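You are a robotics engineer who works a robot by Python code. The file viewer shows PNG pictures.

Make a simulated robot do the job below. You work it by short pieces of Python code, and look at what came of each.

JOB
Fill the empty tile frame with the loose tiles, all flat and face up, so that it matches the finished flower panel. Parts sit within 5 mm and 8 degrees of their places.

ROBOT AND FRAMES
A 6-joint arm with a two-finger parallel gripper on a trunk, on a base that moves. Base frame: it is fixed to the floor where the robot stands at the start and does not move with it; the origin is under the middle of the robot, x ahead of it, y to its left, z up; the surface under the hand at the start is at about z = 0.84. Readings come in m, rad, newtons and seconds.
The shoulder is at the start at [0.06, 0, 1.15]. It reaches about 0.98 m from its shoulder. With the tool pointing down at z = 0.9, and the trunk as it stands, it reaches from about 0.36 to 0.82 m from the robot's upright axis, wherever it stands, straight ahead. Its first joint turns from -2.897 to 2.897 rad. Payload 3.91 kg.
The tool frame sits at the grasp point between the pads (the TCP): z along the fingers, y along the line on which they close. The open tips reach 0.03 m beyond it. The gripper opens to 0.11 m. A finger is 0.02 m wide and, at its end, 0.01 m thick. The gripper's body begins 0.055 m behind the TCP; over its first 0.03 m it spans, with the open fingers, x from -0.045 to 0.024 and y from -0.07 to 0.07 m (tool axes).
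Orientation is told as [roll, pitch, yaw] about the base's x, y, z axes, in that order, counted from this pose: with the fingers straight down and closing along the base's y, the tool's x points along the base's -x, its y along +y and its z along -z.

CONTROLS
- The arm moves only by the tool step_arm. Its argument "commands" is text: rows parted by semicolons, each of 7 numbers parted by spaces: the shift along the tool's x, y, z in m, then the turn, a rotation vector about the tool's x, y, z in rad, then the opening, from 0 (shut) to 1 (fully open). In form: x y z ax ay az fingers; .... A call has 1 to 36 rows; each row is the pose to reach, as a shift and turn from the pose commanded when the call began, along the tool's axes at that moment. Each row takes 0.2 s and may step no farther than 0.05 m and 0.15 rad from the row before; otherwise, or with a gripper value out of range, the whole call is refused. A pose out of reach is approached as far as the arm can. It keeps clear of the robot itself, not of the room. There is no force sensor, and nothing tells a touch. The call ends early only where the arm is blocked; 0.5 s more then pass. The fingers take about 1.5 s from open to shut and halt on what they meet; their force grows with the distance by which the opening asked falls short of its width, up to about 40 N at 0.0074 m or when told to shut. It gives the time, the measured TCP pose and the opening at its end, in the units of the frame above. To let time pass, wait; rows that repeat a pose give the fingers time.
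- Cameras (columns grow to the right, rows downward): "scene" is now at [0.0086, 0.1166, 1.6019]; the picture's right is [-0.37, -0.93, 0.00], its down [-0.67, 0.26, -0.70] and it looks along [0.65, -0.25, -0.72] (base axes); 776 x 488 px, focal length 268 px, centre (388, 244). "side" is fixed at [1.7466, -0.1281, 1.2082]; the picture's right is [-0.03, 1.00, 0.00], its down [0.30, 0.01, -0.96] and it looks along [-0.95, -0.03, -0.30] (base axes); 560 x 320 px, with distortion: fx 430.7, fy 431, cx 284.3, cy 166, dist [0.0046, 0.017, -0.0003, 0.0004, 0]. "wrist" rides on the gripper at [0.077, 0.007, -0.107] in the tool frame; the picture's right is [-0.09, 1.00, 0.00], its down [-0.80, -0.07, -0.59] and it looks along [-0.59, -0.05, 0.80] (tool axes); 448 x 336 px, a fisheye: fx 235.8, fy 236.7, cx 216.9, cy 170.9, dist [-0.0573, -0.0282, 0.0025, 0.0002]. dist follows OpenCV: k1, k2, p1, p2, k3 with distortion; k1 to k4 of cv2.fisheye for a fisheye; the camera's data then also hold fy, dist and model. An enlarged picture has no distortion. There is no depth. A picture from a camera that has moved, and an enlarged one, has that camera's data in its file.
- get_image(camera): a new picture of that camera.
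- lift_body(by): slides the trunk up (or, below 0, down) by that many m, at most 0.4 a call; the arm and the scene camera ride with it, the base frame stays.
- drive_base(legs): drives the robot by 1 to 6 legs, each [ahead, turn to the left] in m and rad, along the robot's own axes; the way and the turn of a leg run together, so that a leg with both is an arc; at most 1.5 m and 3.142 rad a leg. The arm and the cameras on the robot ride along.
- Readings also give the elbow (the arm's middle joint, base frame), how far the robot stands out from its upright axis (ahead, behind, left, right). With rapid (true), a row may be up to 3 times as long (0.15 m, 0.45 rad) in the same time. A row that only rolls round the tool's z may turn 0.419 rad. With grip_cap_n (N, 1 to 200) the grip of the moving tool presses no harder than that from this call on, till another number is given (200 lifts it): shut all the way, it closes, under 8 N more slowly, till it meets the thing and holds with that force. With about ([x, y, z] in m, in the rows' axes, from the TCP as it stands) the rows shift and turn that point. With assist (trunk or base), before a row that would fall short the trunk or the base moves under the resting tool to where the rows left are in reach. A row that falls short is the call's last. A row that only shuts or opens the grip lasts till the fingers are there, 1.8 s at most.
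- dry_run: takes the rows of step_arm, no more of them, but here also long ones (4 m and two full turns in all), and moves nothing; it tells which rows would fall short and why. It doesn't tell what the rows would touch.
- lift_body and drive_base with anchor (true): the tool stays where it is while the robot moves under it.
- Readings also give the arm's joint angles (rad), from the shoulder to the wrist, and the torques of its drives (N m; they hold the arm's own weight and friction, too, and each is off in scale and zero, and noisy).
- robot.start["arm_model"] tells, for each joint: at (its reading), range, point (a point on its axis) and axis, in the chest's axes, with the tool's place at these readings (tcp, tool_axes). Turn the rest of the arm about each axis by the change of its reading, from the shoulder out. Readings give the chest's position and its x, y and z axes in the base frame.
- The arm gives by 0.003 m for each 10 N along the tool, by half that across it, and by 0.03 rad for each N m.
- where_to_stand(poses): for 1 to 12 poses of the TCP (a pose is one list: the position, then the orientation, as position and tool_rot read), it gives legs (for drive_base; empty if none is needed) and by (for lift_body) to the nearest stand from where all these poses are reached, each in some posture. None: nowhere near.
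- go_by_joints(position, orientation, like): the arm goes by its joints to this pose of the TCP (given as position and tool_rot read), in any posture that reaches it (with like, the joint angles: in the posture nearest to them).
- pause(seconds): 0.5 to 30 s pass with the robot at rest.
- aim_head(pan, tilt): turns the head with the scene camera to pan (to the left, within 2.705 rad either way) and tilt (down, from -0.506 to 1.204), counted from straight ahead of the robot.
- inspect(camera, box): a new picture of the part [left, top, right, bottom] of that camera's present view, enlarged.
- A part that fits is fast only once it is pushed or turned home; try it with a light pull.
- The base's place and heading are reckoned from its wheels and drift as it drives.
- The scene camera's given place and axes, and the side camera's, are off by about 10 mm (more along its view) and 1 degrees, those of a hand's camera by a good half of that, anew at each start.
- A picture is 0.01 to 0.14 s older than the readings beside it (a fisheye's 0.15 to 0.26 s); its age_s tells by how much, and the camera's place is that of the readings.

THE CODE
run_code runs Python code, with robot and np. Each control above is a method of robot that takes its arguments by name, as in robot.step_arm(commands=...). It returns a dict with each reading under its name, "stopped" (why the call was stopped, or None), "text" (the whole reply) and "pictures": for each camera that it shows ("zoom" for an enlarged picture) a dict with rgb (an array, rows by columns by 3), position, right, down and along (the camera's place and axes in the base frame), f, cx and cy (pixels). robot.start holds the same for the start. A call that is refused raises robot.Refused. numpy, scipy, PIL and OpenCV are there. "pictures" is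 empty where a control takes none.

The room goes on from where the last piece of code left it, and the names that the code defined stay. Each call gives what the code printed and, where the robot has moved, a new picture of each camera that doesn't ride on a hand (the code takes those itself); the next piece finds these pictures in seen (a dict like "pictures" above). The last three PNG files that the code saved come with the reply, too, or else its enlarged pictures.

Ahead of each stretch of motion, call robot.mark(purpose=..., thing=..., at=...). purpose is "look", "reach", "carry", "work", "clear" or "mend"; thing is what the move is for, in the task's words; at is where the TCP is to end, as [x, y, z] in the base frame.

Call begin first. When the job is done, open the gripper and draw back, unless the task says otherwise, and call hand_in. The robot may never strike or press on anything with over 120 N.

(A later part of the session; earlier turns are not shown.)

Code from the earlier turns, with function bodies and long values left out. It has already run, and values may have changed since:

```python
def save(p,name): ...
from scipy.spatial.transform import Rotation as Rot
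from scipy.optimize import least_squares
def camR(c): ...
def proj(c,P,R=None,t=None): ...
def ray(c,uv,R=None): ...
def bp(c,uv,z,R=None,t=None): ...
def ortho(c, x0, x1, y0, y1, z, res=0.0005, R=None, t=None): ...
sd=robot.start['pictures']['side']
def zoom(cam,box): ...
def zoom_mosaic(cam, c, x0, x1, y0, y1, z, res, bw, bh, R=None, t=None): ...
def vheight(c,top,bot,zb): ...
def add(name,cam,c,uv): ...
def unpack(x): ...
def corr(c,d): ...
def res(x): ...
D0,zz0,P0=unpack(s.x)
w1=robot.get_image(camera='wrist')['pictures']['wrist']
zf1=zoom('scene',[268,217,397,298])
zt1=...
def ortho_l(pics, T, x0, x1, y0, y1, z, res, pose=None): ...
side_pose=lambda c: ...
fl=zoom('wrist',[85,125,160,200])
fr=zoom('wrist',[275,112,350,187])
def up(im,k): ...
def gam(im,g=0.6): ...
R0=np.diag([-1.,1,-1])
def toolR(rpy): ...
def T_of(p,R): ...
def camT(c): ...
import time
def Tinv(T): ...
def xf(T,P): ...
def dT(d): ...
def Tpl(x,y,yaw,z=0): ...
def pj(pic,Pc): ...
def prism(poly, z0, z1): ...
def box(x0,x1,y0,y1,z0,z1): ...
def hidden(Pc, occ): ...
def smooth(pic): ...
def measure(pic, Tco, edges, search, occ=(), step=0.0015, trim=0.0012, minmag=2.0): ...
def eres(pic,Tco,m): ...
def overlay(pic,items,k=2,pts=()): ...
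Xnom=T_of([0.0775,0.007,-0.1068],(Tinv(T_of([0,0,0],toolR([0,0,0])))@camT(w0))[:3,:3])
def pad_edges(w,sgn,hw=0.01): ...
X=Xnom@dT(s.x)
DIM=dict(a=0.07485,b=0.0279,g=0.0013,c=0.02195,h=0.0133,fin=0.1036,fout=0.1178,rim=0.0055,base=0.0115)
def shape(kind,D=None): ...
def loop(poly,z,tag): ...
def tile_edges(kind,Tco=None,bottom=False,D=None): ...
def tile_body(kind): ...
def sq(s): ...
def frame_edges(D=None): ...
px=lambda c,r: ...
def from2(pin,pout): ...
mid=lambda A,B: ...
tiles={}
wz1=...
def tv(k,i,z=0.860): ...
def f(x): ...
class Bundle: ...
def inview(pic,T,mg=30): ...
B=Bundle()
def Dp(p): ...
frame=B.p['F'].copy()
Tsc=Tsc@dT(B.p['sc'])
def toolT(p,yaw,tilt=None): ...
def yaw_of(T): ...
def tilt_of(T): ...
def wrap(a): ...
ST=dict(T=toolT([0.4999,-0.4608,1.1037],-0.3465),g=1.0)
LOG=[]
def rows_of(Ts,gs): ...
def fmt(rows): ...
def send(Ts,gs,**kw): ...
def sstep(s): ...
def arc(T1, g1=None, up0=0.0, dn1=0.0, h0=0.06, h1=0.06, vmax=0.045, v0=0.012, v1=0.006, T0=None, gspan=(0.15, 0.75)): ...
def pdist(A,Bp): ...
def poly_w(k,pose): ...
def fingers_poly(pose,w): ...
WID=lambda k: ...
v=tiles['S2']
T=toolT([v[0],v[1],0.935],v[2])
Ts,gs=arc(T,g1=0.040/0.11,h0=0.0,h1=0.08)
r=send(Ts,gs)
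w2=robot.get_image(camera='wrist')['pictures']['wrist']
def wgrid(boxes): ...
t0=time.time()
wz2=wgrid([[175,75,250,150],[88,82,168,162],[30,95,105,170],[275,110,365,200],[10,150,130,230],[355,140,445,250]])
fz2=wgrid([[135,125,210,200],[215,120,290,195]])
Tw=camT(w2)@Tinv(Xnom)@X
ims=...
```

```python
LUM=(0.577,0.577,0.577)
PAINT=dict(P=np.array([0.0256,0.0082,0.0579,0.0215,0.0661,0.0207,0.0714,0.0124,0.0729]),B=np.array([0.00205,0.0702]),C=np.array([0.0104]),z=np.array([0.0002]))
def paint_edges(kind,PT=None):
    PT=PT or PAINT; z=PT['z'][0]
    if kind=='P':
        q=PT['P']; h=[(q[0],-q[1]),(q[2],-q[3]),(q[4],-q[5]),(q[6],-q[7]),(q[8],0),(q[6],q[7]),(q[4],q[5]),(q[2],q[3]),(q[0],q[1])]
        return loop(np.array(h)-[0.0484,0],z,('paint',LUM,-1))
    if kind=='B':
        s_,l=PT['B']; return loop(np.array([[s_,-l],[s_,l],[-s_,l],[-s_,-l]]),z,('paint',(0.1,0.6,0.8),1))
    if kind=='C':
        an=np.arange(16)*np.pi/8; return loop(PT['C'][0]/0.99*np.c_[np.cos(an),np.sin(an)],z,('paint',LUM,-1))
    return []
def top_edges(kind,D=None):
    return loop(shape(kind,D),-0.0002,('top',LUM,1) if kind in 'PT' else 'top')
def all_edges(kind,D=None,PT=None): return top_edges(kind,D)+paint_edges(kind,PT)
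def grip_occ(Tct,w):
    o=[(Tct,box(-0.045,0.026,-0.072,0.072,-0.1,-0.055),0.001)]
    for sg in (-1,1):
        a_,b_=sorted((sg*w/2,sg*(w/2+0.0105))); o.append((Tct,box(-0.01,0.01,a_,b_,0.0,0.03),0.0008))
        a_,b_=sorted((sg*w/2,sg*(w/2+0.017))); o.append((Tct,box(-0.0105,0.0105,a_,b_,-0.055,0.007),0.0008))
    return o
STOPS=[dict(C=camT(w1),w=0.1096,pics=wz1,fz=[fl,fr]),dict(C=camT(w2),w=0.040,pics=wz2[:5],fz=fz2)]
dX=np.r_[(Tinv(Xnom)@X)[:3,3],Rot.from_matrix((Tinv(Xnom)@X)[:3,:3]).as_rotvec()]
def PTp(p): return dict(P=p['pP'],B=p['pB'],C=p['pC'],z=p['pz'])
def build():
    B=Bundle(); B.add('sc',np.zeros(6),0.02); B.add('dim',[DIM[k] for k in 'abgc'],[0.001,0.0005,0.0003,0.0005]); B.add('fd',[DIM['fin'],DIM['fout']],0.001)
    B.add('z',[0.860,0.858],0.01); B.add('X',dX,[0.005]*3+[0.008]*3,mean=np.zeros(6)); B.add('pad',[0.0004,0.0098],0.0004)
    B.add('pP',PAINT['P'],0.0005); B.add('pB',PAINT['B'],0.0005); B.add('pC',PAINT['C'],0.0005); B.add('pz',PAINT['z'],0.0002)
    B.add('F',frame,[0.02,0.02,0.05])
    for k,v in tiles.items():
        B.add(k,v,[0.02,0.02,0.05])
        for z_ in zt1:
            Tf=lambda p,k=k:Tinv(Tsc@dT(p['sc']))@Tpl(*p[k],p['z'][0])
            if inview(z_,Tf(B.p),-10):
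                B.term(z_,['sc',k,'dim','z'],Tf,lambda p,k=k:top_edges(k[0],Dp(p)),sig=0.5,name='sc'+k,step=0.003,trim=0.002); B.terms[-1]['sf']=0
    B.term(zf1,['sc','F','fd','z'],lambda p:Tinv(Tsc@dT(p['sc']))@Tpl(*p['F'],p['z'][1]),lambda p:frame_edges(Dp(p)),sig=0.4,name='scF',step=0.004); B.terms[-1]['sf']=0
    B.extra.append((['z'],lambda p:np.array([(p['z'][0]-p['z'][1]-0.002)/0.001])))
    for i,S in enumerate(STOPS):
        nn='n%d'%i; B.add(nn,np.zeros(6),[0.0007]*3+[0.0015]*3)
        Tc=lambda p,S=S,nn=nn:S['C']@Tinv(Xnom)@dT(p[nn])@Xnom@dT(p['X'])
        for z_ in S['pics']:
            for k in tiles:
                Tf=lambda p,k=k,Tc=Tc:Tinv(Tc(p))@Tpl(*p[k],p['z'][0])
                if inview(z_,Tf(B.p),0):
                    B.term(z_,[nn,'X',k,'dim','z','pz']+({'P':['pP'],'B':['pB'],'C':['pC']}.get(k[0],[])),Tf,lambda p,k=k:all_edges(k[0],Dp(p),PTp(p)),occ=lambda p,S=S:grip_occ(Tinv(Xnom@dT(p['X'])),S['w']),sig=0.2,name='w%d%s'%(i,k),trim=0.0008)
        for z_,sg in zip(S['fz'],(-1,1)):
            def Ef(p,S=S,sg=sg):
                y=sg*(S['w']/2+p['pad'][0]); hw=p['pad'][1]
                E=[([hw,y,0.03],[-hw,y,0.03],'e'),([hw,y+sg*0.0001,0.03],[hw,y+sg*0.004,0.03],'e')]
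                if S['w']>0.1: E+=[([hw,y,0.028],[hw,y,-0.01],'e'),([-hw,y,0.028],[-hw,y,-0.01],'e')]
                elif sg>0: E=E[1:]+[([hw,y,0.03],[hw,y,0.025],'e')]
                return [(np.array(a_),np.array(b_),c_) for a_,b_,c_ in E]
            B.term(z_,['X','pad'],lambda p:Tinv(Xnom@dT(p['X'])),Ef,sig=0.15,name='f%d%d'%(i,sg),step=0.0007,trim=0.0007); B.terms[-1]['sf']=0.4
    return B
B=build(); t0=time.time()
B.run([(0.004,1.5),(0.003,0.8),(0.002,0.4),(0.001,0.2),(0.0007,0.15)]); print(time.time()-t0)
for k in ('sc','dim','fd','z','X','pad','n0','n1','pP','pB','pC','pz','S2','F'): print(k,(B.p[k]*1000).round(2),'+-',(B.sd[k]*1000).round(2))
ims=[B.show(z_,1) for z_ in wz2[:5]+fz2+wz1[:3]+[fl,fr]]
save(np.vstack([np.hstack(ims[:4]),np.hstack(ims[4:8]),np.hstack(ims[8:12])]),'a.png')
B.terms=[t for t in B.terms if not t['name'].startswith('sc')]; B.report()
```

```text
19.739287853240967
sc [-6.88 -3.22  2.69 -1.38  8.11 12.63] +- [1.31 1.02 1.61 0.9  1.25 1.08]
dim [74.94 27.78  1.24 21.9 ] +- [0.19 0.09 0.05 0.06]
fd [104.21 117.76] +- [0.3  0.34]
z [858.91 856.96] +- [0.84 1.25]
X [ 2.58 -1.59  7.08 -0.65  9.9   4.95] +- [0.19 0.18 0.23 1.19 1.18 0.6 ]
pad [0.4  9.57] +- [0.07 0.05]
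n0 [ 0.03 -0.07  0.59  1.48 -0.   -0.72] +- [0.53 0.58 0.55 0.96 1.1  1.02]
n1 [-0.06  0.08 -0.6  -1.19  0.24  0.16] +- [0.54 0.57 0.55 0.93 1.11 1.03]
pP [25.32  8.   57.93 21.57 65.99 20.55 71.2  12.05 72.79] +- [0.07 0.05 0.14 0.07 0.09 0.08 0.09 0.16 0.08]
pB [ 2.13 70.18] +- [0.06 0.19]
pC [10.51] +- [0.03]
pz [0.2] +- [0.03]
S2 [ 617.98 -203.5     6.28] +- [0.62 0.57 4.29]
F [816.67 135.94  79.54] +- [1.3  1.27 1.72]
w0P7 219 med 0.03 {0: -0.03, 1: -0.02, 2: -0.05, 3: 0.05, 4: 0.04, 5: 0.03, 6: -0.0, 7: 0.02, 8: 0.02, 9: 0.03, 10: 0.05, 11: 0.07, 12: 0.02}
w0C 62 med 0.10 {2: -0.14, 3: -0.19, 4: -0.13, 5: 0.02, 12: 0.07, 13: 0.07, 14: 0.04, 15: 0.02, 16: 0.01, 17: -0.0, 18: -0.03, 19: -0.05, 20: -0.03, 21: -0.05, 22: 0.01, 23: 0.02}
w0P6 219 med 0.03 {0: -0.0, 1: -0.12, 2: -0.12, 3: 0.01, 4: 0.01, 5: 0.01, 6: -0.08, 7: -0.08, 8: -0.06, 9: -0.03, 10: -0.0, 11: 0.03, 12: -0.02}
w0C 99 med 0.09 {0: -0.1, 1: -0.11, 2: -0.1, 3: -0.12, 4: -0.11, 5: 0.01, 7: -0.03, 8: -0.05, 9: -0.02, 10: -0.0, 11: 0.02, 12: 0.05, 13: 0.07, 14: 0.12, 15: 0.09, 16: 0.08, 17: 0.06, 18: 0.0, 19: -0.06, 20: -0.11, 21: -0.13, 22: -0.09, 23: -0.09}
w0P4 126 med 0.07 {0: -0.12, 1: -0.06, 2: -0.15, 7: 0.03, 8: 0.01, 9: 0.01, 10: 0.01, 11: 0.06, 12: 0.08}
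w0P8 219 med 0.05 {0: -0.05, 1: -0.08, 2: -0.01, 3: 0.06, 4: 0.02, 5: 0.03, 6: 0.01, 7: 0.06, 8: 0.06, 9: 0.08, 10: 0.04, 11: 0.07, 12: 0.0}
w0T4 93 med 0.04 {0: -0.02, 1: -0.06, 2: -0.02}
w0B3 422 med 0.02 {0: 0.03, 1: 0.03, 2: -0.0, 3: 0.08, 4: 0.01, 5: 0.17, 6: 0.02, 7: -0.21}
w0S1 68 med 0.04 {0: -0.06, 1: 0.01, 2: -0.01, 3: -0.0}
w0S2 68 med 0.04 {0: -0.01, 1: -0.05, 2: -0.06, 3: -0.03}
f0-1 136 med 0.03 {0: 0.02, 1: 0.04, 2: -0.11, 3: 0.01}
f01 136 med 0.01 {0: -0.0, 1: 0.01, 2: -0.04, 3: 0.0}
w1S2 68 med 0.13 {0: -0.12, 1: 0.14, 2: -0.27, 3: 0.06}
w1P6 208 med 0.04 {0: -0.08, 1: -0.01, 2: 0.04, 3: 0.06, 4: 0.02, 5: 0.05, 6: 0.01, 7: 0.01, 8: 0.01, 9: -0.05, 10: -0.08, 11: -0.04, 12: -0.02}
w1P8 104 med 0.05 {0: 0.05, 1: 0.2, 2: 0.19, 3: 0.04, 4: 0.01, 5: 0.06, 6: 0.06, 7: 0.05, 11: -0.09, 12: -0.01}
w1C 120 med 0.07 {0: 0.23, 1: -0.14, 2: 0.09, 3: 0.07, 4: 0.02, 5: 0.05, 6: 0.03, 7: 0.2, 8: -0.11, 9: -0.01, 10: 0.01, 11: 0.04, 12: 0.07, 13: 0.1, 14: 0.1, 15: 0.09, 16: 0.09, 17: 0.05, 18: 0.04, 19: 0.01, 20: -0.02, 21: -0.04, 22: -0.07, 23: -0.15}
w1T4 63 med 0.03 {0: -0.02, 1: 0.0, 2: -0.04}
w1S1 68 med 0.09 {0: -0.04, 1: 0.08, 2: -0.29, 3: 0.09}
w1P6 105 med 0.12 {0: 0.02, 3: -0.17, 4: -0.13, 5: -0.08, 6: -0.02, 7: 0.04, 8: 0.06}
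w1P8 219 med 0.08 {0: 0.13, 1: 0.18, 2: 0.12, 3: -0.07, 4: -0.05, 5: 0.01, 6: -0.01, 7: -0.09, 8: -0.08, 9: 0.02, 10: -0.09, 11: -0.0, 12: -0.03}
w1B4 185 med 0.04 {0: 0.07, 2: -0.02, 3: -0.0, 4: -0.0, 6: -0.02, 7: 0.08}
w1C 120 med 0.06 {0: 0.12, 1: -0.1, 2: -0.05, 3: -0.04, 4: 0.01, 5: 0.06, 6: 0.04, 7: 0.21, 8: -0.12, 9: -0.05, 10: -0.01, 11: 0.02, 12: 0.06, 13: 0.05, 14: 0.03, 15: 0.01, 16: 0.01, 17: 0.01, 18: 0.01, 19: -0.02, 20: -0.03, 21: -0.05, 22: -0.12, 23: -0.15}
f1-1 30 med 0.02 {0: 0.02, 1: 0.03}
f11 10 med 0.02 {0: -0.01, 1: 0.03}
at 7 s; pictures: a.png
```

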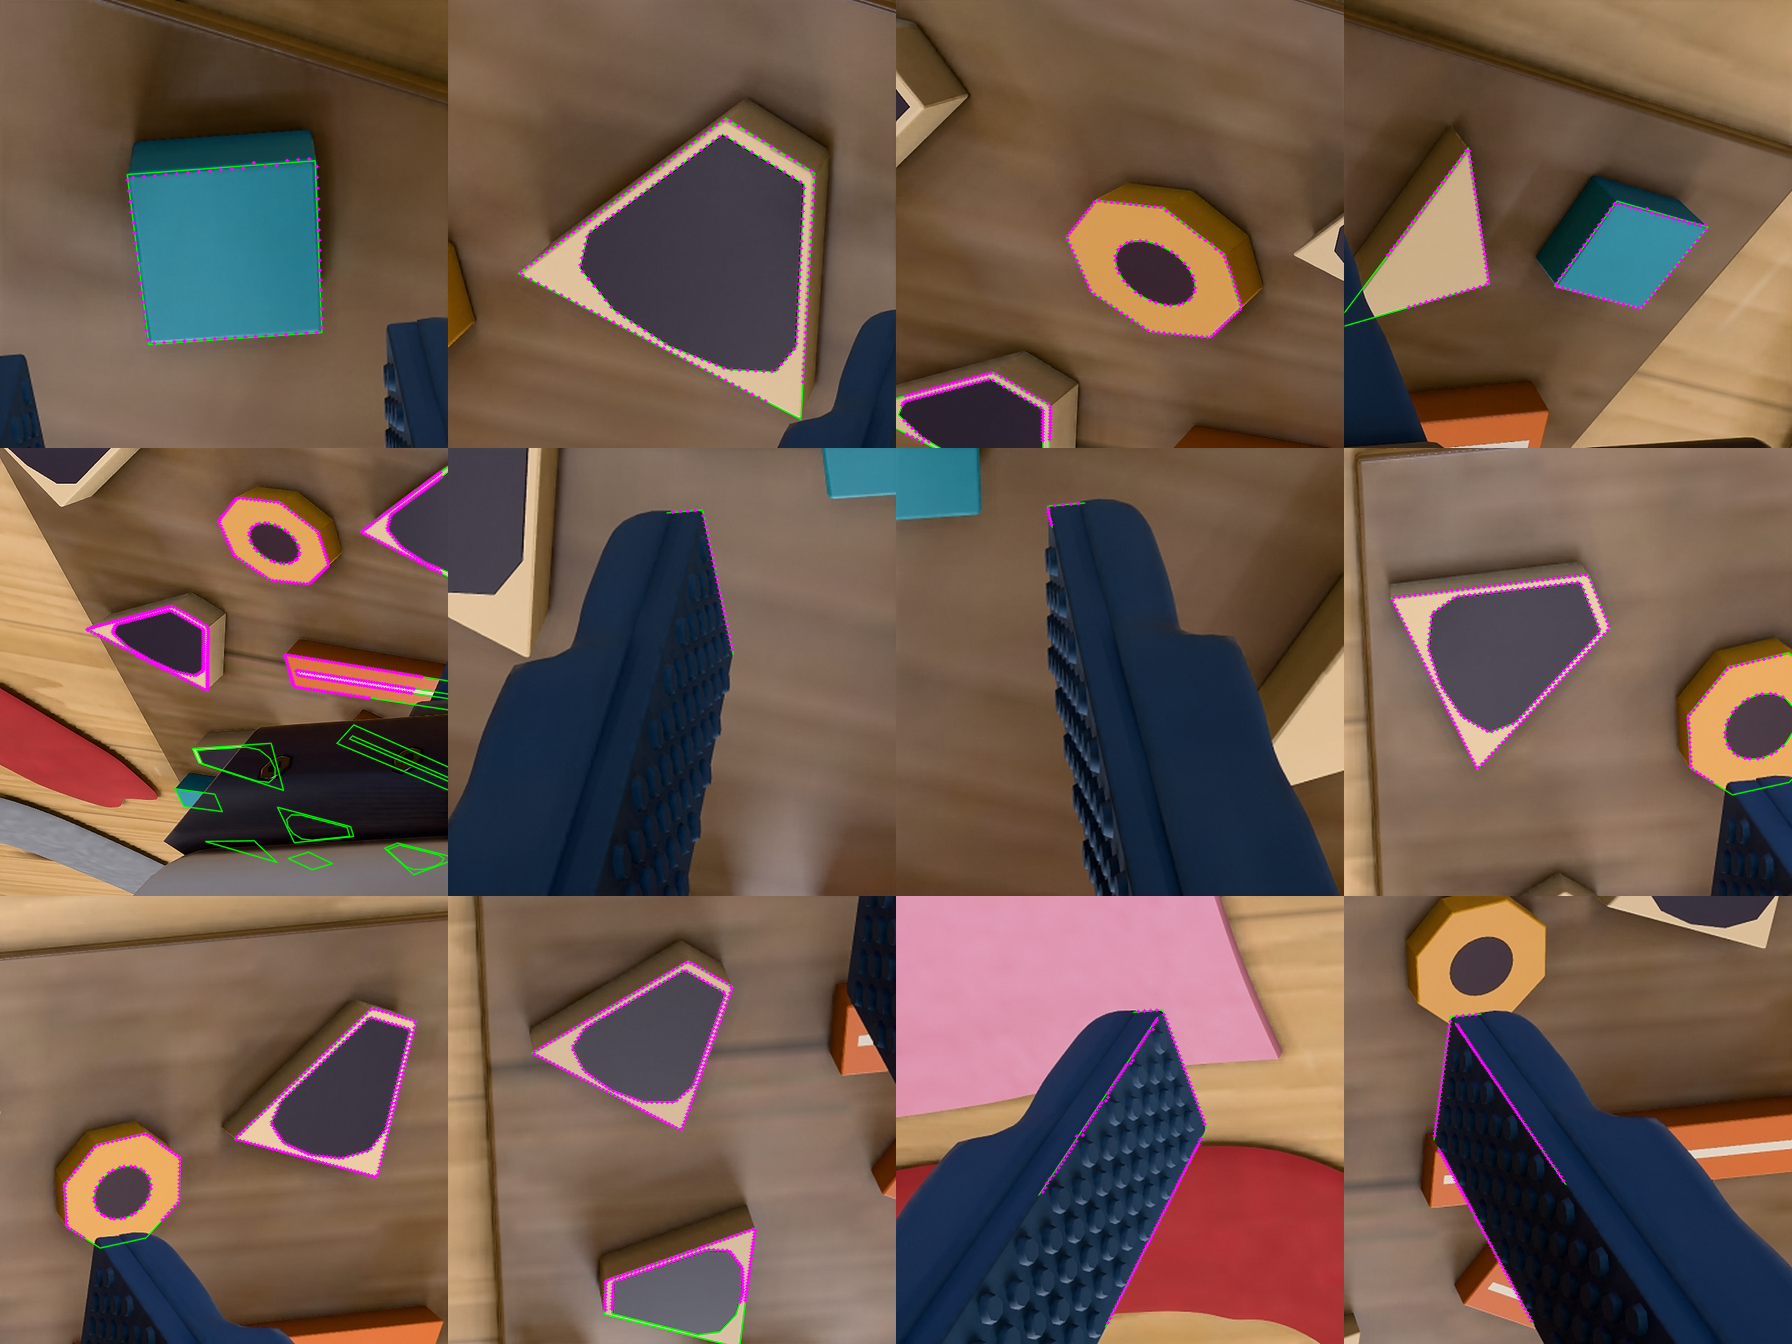

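```python
def adopt(B):
    global X,frame,ZT,ZF,Tsc,dX
    dX=B.p['X'].copy(); X=Xnom@dT(dX); frame=B.p['F'].copy(); ZT,ZF=B.p['z']; Tsc=Tsc@dT(B.p['sc'])
    for k in tiles: tiles[k]=B.p[k].copy()
    DIM.update(Dp(B.p)); PAINT.update(PTp(B.p))
adopt(B)
Ttrue=STOPS[1]['C']@Tinv(Xnom)@dT(B.p['n1'])
def offs(Ta,Tb): return np.r_[Ta[:3,3]-Tb[:3,3],Rot.from_matrix(Ta[:3,:3]@Tb[:3,:3].T).as_rotvec()]
print('true-cmd',offs(Ttrue,ST['T'])*1000,'cam-cmd',offs(STOPS[1]['C']@Tinv(Xnom),ST['T'])*1000)
def comp(T,E): return T_of(T[:3,3]-E[:3],Rot.from_rotvec(-E[3:]).as_matrix()@T[:3,:3])
def line(T1,g1=None,vmax=0.02,v0=0.008,v1=0.003,early=0.6):
    # straight descent; the sideways part is done in the first part of the way
    T0=ST['T']; g0=ST['g']; g1=g0 if g1 is None else g1; d=offs(T1,T0); L=max(np.linalg.norm(d[:3]),1e-5)
    S=np.linspace(0,L,200); v=np.minimum(vmax,np.minimum(np.sqrt(v0**2+2*0.01*S),np.sqrt(v1**2+2*0.005*(L-S))))
    tt=np.r_[0,np.cumsum(np.diff(S)/((v[1:]+v[:-1])/2))]; n=max(1,int(np.ceil(tt[-1]))); Ts=[];gs=[]
    for t_ in np.arange(1,n+1)/n*tt[-1]:
        u=np.interp(t_,tt,S)/L; e=min(1,u/early)
        Ts.append(T_of(T0[:3,3]+d[:3]*[e,e,u],Rot.from_rotvec(d[3:]*e).as_matrix()@T0[:3,:3])); gs.append(g0+(g1-g0)*u)
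    return Ts,gs
def cam_now():
    c=robot.get_image(camera='wrist')['pictures']['wrist']; return c
def boxat(c,Tc,P,size):
    u=pj(c,xf(Tinv(Tc),P)); x=int(np.clip(u[0]-size/2,0,448-size)); y=int(np.clip(u[1]-size/2,0,336-size)); return [x,y,x+size,y+size]
v=tiles['S2']; E=offs(Ttrue,ST['T'])*[1,1,1,0.5,0.5,0.5]
r=send(*line(comp(toolT([v[0],v[1],ZT-0.0063+0.03],v[2]),E)))
w3=cam_now(); save(up(w3['rgb'],2),'a.png'); print('cam-cmd',offs(camT(w3)@Tinv(Xnom),ST['T'])*1000)
```

```text
true-cmd [ 0.4042 -0.4787  0.5787  3.5362  2.9565  0.1129] cam-cmd [ 0.3413 -0.5617 -0.0206  2.3482  2.6917  0.2747]
rows 5 stopped None t 8.8 pos [0.6174, -0.2024, 0.8817] meas-cmd mm [-0.2  0.6 -0.3] mrad [ 2.8 -5.5  3.8] w 0.04 chest z 1.1494
cam-cmd [ 0.4986  1.4295 -0.4345  3.2046 -2.3979  3.5319]
at 9 s; pictures: scene, side, a.png
```

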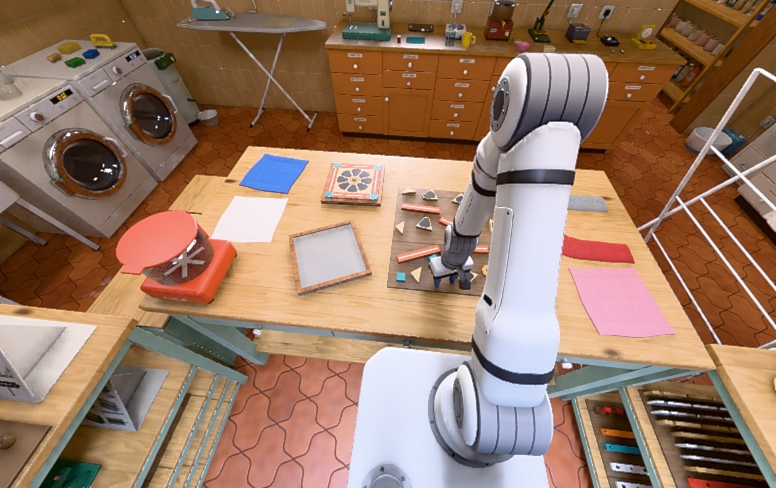

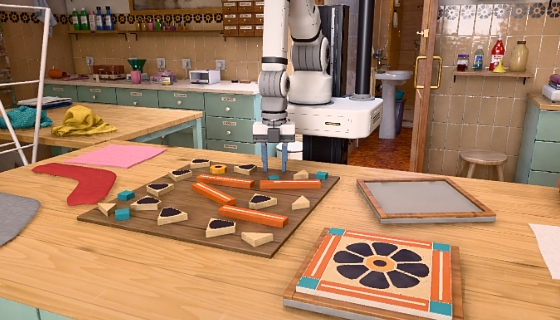

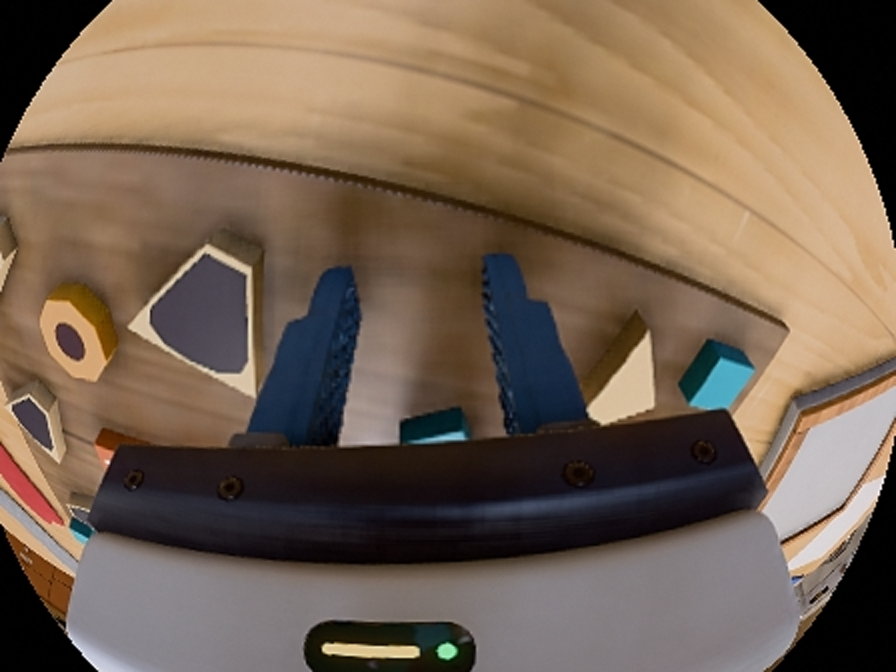

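```python
print(r['text'])
a=zoom('side',[225,140,318,193]); save(up(a['rgb'],2),'a.png')
b=zoom('scene',[385,225,514,306]); save(b,'b.png')
c=zoom('wrist',[150,115,290,255]); save(up(c['rgb'],2),'c.png')
```

```text
clock: 8.8
position: [0.6174, -0.2024, 0.8817]
tool_rot: [0.001, -0.007, 0.01]
width: 0.04
joint angles: [-0.054, 0.637, 0.0, 2.375, 0.023, 0.126, -0.325]
joint torques: [-0.7, -15.58, -0.47, -1.66, 0.22, -0.05, -0.08]
elbow: [0.5342, -0.1762, 1.4463]
joints allow a turn about the tool's z of: [3.316, -2.793]
trunk travel left (down, up): [-0.575, 0.035]
robot x, y, heading: [0.2211, -0.0776, -0.343]
stands out: [0.462, 0.26, 0.263, 0.263]
chest position: [0.2223, -0.08, 1.1494]
chest axes: [[0.9407, -0.3393, -0.0002], [0.3393, 0.9407, 0.0], [0.0002, -0.0001, 1.0]]
head pan, tilt: [0.119, 0.949]
at 9 s; pictures: a.png, b.png, c.png
```

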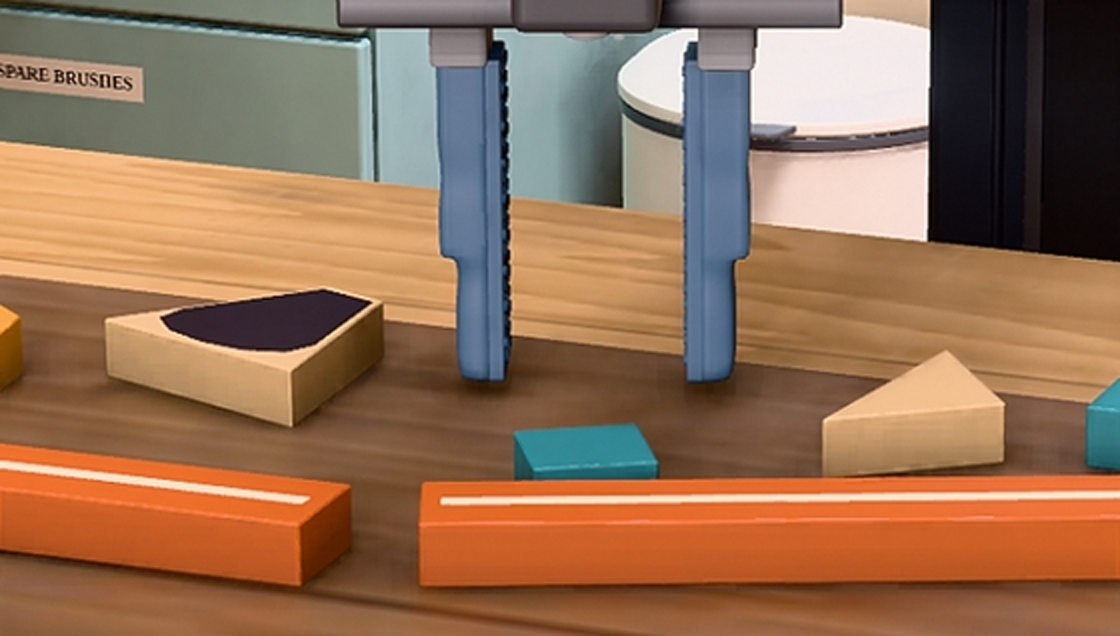

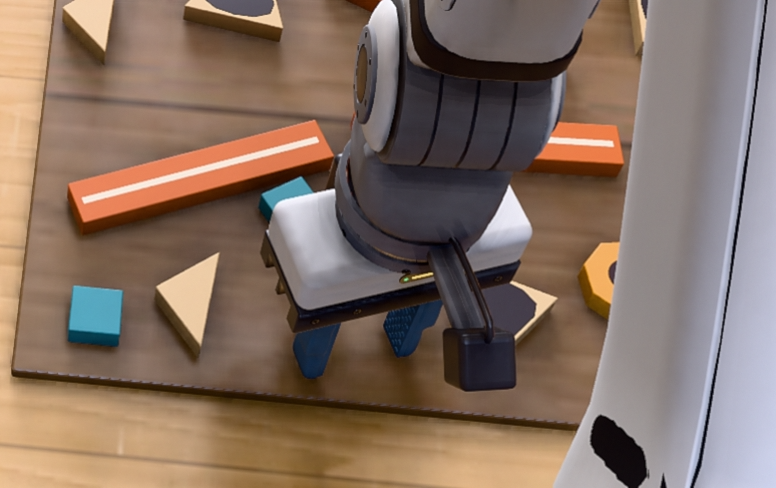

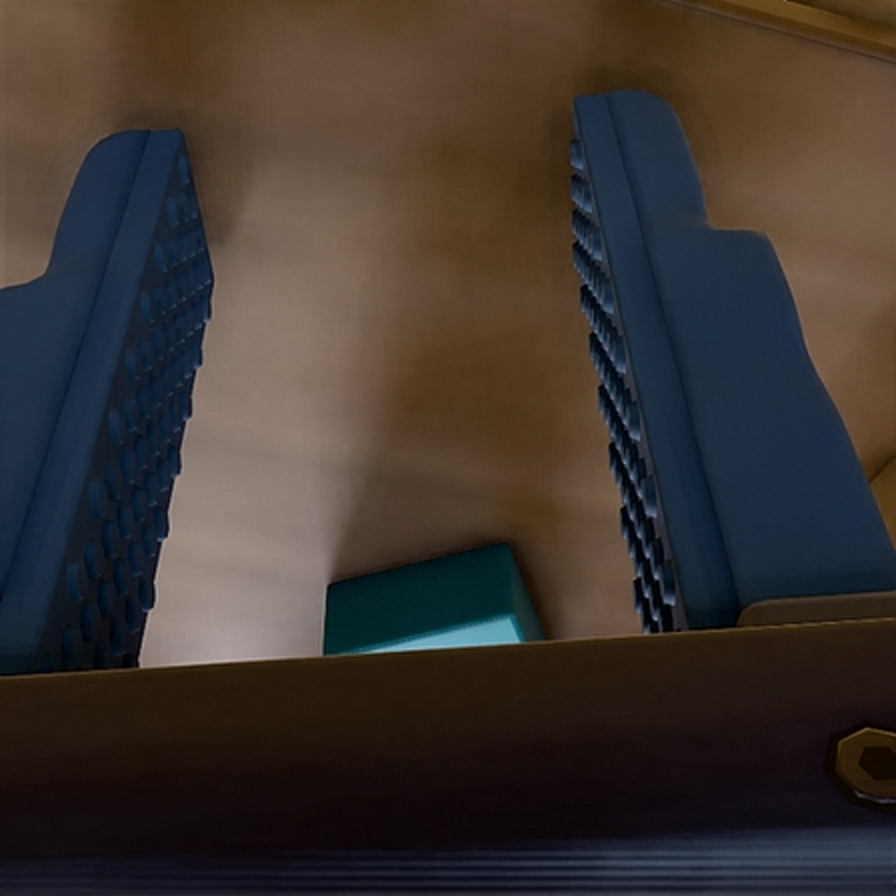

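```python
# side camera into the present frame, from the tile map
Rsd,tsd=corr(sd,D0['side']); Tsd=T_of(tsd,Rsd)
old=np.array([P0['oct'],P0['sq2'],P0['sq3'],P0['sq4'],np.mean([P0[k] for k in ('f1','f2','f3','f4')],0)]); new=np.array([tiles['C'][:2],tiles['S1'][:2],tiles['S3'][:2],tiles['S4'][:2],frame[:2]])
s=least_squares(lambda x:(xf(Tpl(*x),np.c_[old,np.zeros(5)])[:,:2]-new).ravel(),np.zeros(3)); print(s.x,s.fun*1000)
Tsd=Tpl(*s.x,ZT-0.8603)@Tsd
sz=[a,zoom('side',[200,195,293,248]),zoom('side',[100,180,193,233]),zoom('side',[150,150,243,203]),zoom('side',[245,165,338,218])]
print(bp(a,[[586/2,447/2]],ZT,Tsd[:3,:3],Tsd[:3,3]))
q=bp(a,np.array([[514,431],[637,424],[657,461],[527,471]])/2,ZT,Tsd[:3,:3],Tsd[:3,3]); print(q)
S2old=tiles['S2'].copy(); tiles['S2']=np.r_[q[:,:2].mean(0),from2((q[0]+q[1])[:2]/2,(q[2]+q[3])[:2]/2)[2]]; print(tiles['S2'])
B=Bundle(); B.add('sd',np.zeros(6),0.005); B.add('n',np.zeros(6),[0.0007]*3+[0.0015]*3)
wz3=[c]+wgrid([[55,110,140,200],[5,130,80,205],[280,140,390,230]]); C3=camT(w3)
for k,v in tiles.items():
    B.add(k,v,[0.005,0.005,0.1] if k=='S2' else [0.0003,0.0003,0.006])
    for z_ in sz:
        Tf=lambda p,k=k:Tinv(Tsd@dT(p['sd']))@Tpl(*p[k],ZT)
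        if inview(z_,Tf(B.p),-10): B.term(z_,['sd',k],Tf,lambda p,k=k:top_edges(k[0]),sig=0.3,name='sd'+k,step=0.003,trim=0.002); B.terms[-1]['sf']=0.6
    for z_ in wz3:
        Tf=lambda p,k=k:Tinv(C3@Tinv(Xnom)@dT(p['n'])@X)@Tpl(*p[k],ZT)
        if inview(z_,Tf(B.p),0): B.term(z_,['n',k],Tf,lambda p,k=k:all_edges(k[0]),occ=lambda p:grip_occ(Tinv(X),0.04),sig=0.2,name='w'+k,trim=0.0008)
B.run([(0.003,1.0),(0.002,0.5),(0.001,0.2),(0.0007,0.15)])
print(B.p['sd'],B.p['n']*1000,B.p['S2'],B.sd['S2']); print({k:((B.p[k]-tiles[k])*1000).round(1).tolist() for k in tiles})
print('true-cmd',offs(C3@Tinv(Xnom)@dT(B.p['n']),ST['T'])*1000)
save(np.vstack([np.hstack([B.show(z_,1) for z_ in sz[:2]]),np.hstack([B.show(z_,1) for z_ in sz[2:4]])]),'a.png')
save(np.hstack([B.show(z_,1) for z_ in wz3]),'b.png')
```

```text
[ 0.0048  0.0111 -0.0163] [-0.0131  0.1961 -0.1543  0.1958 -0.2911  0.5853  0.3434 -0.7476  0.1152 -0.2295]
[[ 0.7081 -0.1998  0.8589]]
[[ 0.6976 -0.2157  0.8589]
 [ 0.6921 -0.1896  0.8589]
 [ 0.717  -0.1844  0.8589]
 [ 0.7243 -0.2113  0.8589]]
[ 0.7077 -0.2002  0.1845]
[ 0.0032 -0.0004 -0.0005 -0.0005 -0.003   0.0002] [-0.3403 -0.1687 -0.1712 -1.7363 -0.1355 -0.1066] [ 0.7082 -0.2     0.2247] [0.0003 0.0001 0.0091]
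{'T1': [-0.2, -0.0, 0.4], 'T2': [0.1, 0.1, -1.0], 'T3': [0.0, -0.0, -1.3], 'T4': [0.1, -0.1, 1.1], 'P1': [-0.2, -0.1, -1.4], 'P2': [-0.1, 0.1, -1.1], 'P3': [-0.0, 0.1, 0.2], 'P4': [0.1, 0.1, -1.5], 'P5': [-0.1, 0.0, 0.2], 'P6': [0.1, -0.0, 0.3], 'P7': [0.0, 0.2, 0.4], 'P8': [0.2, 0.2, -0.9], 'B1': [-0.3, -0.2, 1.0], 'B2': [-0.0, -0.1, -0.4], 'B3': [-0.0, -0.1, 0.5], 'B4': [0.0, -0.1, -0.8], 'S1': [0.2, -0.1, 1.3], 'S2': [0.4, 0.2, 40.1], 'S3': [-0.0, 0.0, 0.1], 'S4': [0.0, 0.1, -0.3], 'C': [0.1, -0.0, 0.3]}
true-cmd [ 0.8399  1.2638 -0.2622  4.9416 -2.5195  3.6431]
at 9 s; pictures: a.png, b.png
```

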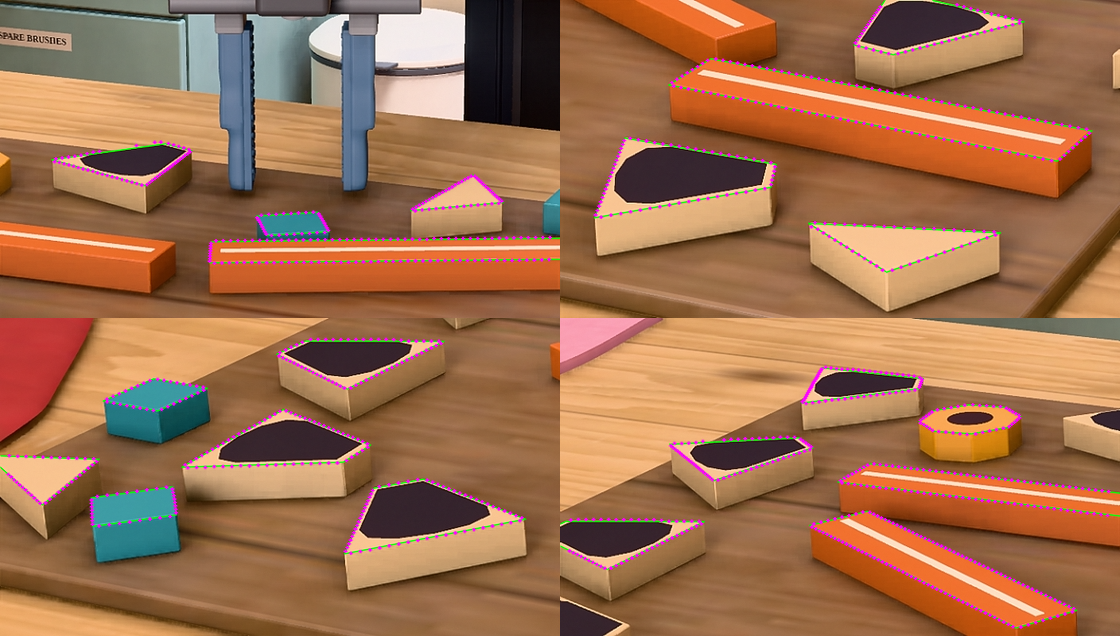

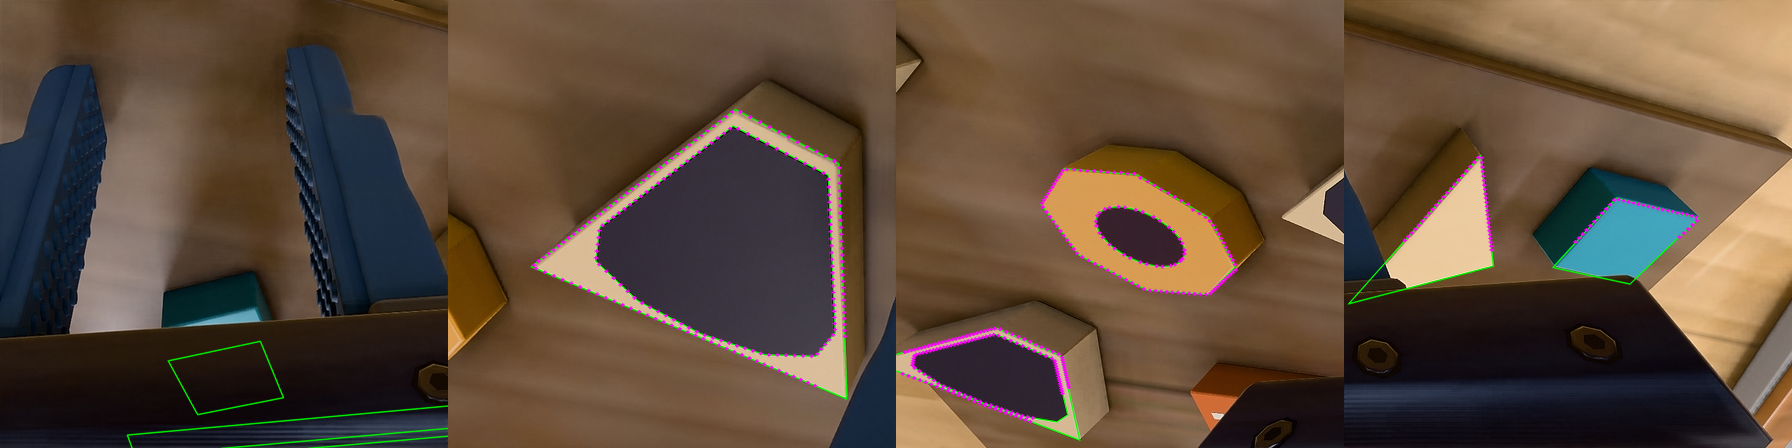

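```python
Tsd=Tsd@dT(B.p['sd']); tiles['S2']=B.p['S2'].copy(); Ttrue=C3@Tinv(Xnom)@dT(B.p['n'])
a2=zoom('side',[225,140,318,193]); b2=zoom('scene',[385,225,514,306]); c2=zoom('wrist',[150,115,290,255])
print(a2['age_s'],b2['age_s'],c2['age_s'],c2['position'],c['position'],c['age_s'])
it=lambda Tc:[(Tinv(Tc)@Tpl(*tiles[k],ZT),tile_edges(k[0]),(0,255,0)) for k in ('S2','B3','T4','P6')]
save(overlay(a2,it(Tsd),2),'a.png'); save(overlay(b2,it(Tsc),1),'b.png'); save(overlay(c2,it(Ttrue@X),1),'c.png')
```

```text
0.067 0.041 0.227 [ 0.5401 -0.1955  0.9881] [ 0.5401 -0.1955  0.9881] 0.227
at 9 s; pictures: a.png, b.png, c.png
```

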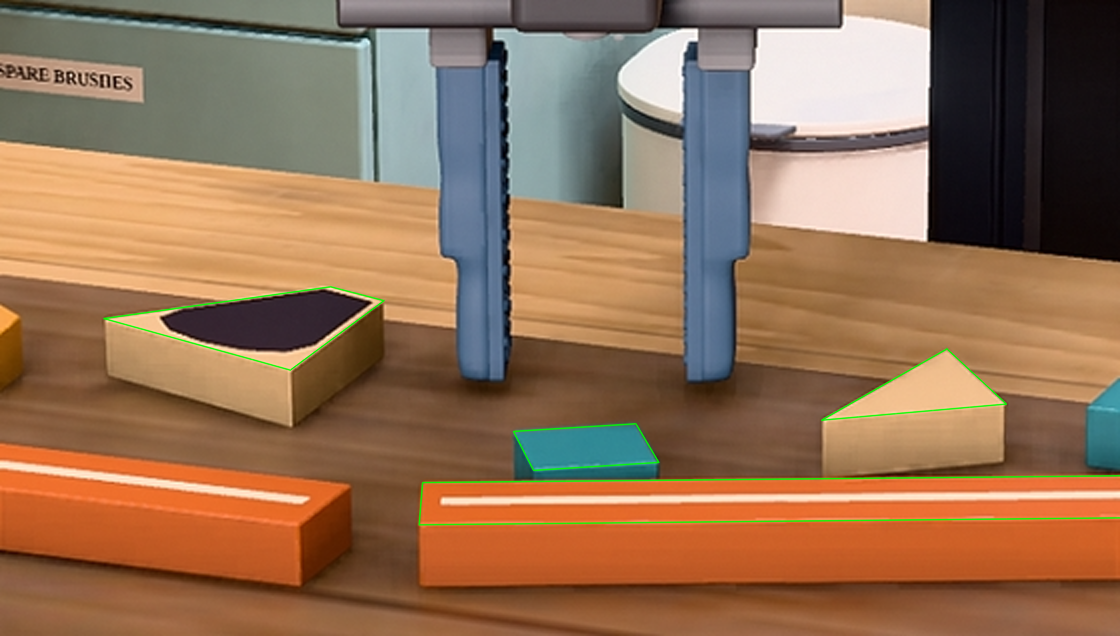

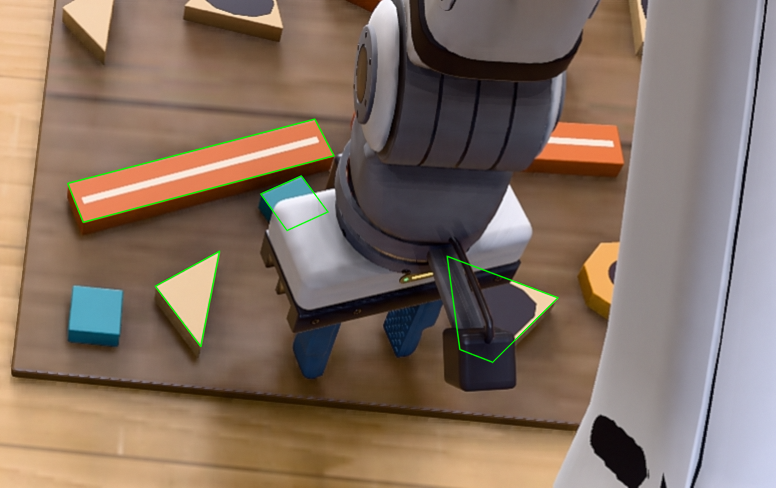

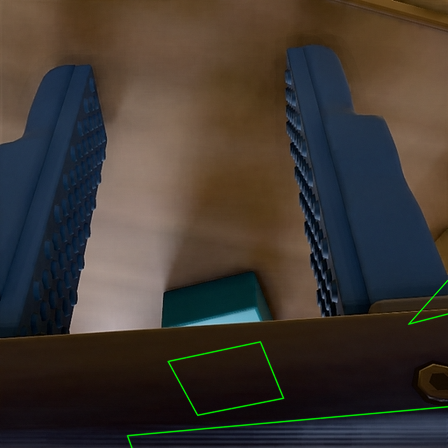

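```python
AM=robot.start['arm_model']; JI=[0,1,3,4,5,6]
Tchest=Tpl(0.2223,-0.0800,-0.3462,1.1494)
def fk(q):
    T=np.eye(4); J=[]
    for j in JI:
        ax=np.array(AM['axis'][j]); ax=ax/np.linalg.norm(ax); pt=np.array(AM['point'][j]); J.append((T[:3,:3]@ax,xf(T,pt)))
        R=Rot.from_rotvec(ax*(q[JI.index(j)]-AM['at'][j])).as_matrix(); T=T@T_of(pt-R@pt,R)
    Tt=Tchest@T@T_of(AM['tcp'],R0); Jm=np.zeros((6,6))
    for i,(ax,pt) in enumerate(J):
        ax=Tchest[:3,:3]@ax; pt=xf(Tchest,pt); Jm[:3,i]=np.cross(ax,Tt[:3,3]-pt); Jm[3:,i]=ax
    return Tt,Jm
def ik(T,q):
    q=np.array(q,float)
    for _ in range(30):
        Tt,J=fk(q); e=offs(T,Tt)
        if np.abs(e).max()<1e-7: break
        d=np.linalg.solve(J.T@J+1e-7*np.eye(6),J.T@e); q+=d*min(1,0.3/np.abs(d).max())
    return q
def qread(r): return np.array(r['joint angles'])[JI]
for Tc_,Tm_,r_ in LOG: print(offs(fk(qread(r_))[0],Tm_)*1000, (qread(r_)-ik(Tc_,qread(r_)))*1000)
PATHS=[]
_send=send
def send(Ts,gs,**kw):
    PATHS.append([ST['T'].copy()]+[T.copy() for T in Ts]); return _send(Ts,gs,**kw)
v=tiles['S2']; print('room',min((pdist(fp,poly_w(o[0],tiles[o])),o) for o in tiles if o!='S2' for fp in fingers_poly(v+[0,0,np.pi/2],0.038)))
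T=toolT([v[0]-0.0008,v[1]-0.0003,ZT-0.0063+0.03],v[2])
robot.mark(purpose='mend',thing='teal corner tile',at=T[:3,3].round(3).tolist())
r=send(*arc(T,up0=0.008,dn1=0.012,h0=0.025,h1=0.025,v0=0.01,v1=0.003))
w3=cam_now(); c2=zoom('wrist',[150,95,290,235]); save(up(c2['rgb'],2),'a.png'); print('cam-cmd',offs(camT(w3)@Tinv(Xnom),ST['T'])*1000)
```

```text
[-0.3023  0.5879 -1.35   -0.8496  1.5176 -2.1068] [ 1.579   0.0349 -1.1821  6.9584  5.5188 -7.3203]
[ 0.7018  0.5328 -0.0968  0.6169  2.6592 -0.1994] [ -1.1486   1.1253   0.3176  32.5957  -3.1522 -34.7594]
room (np.float64(0.00780272548110772), 'B3')
rows 6 stopped None t 10.4 pos [0.7092, -0.2006, 0.883] meas-cmd mm [ 1.8 -0.3  0.4] mrad [ 1.1  4.3 -0.7] w 0.04 chest z 1.1494
cam-cmd [ 1.9183 -1.9491 -0.0577  0.2537  2.0068  1.202 ]
at 10 s; pictures: scene, side, a.png
```

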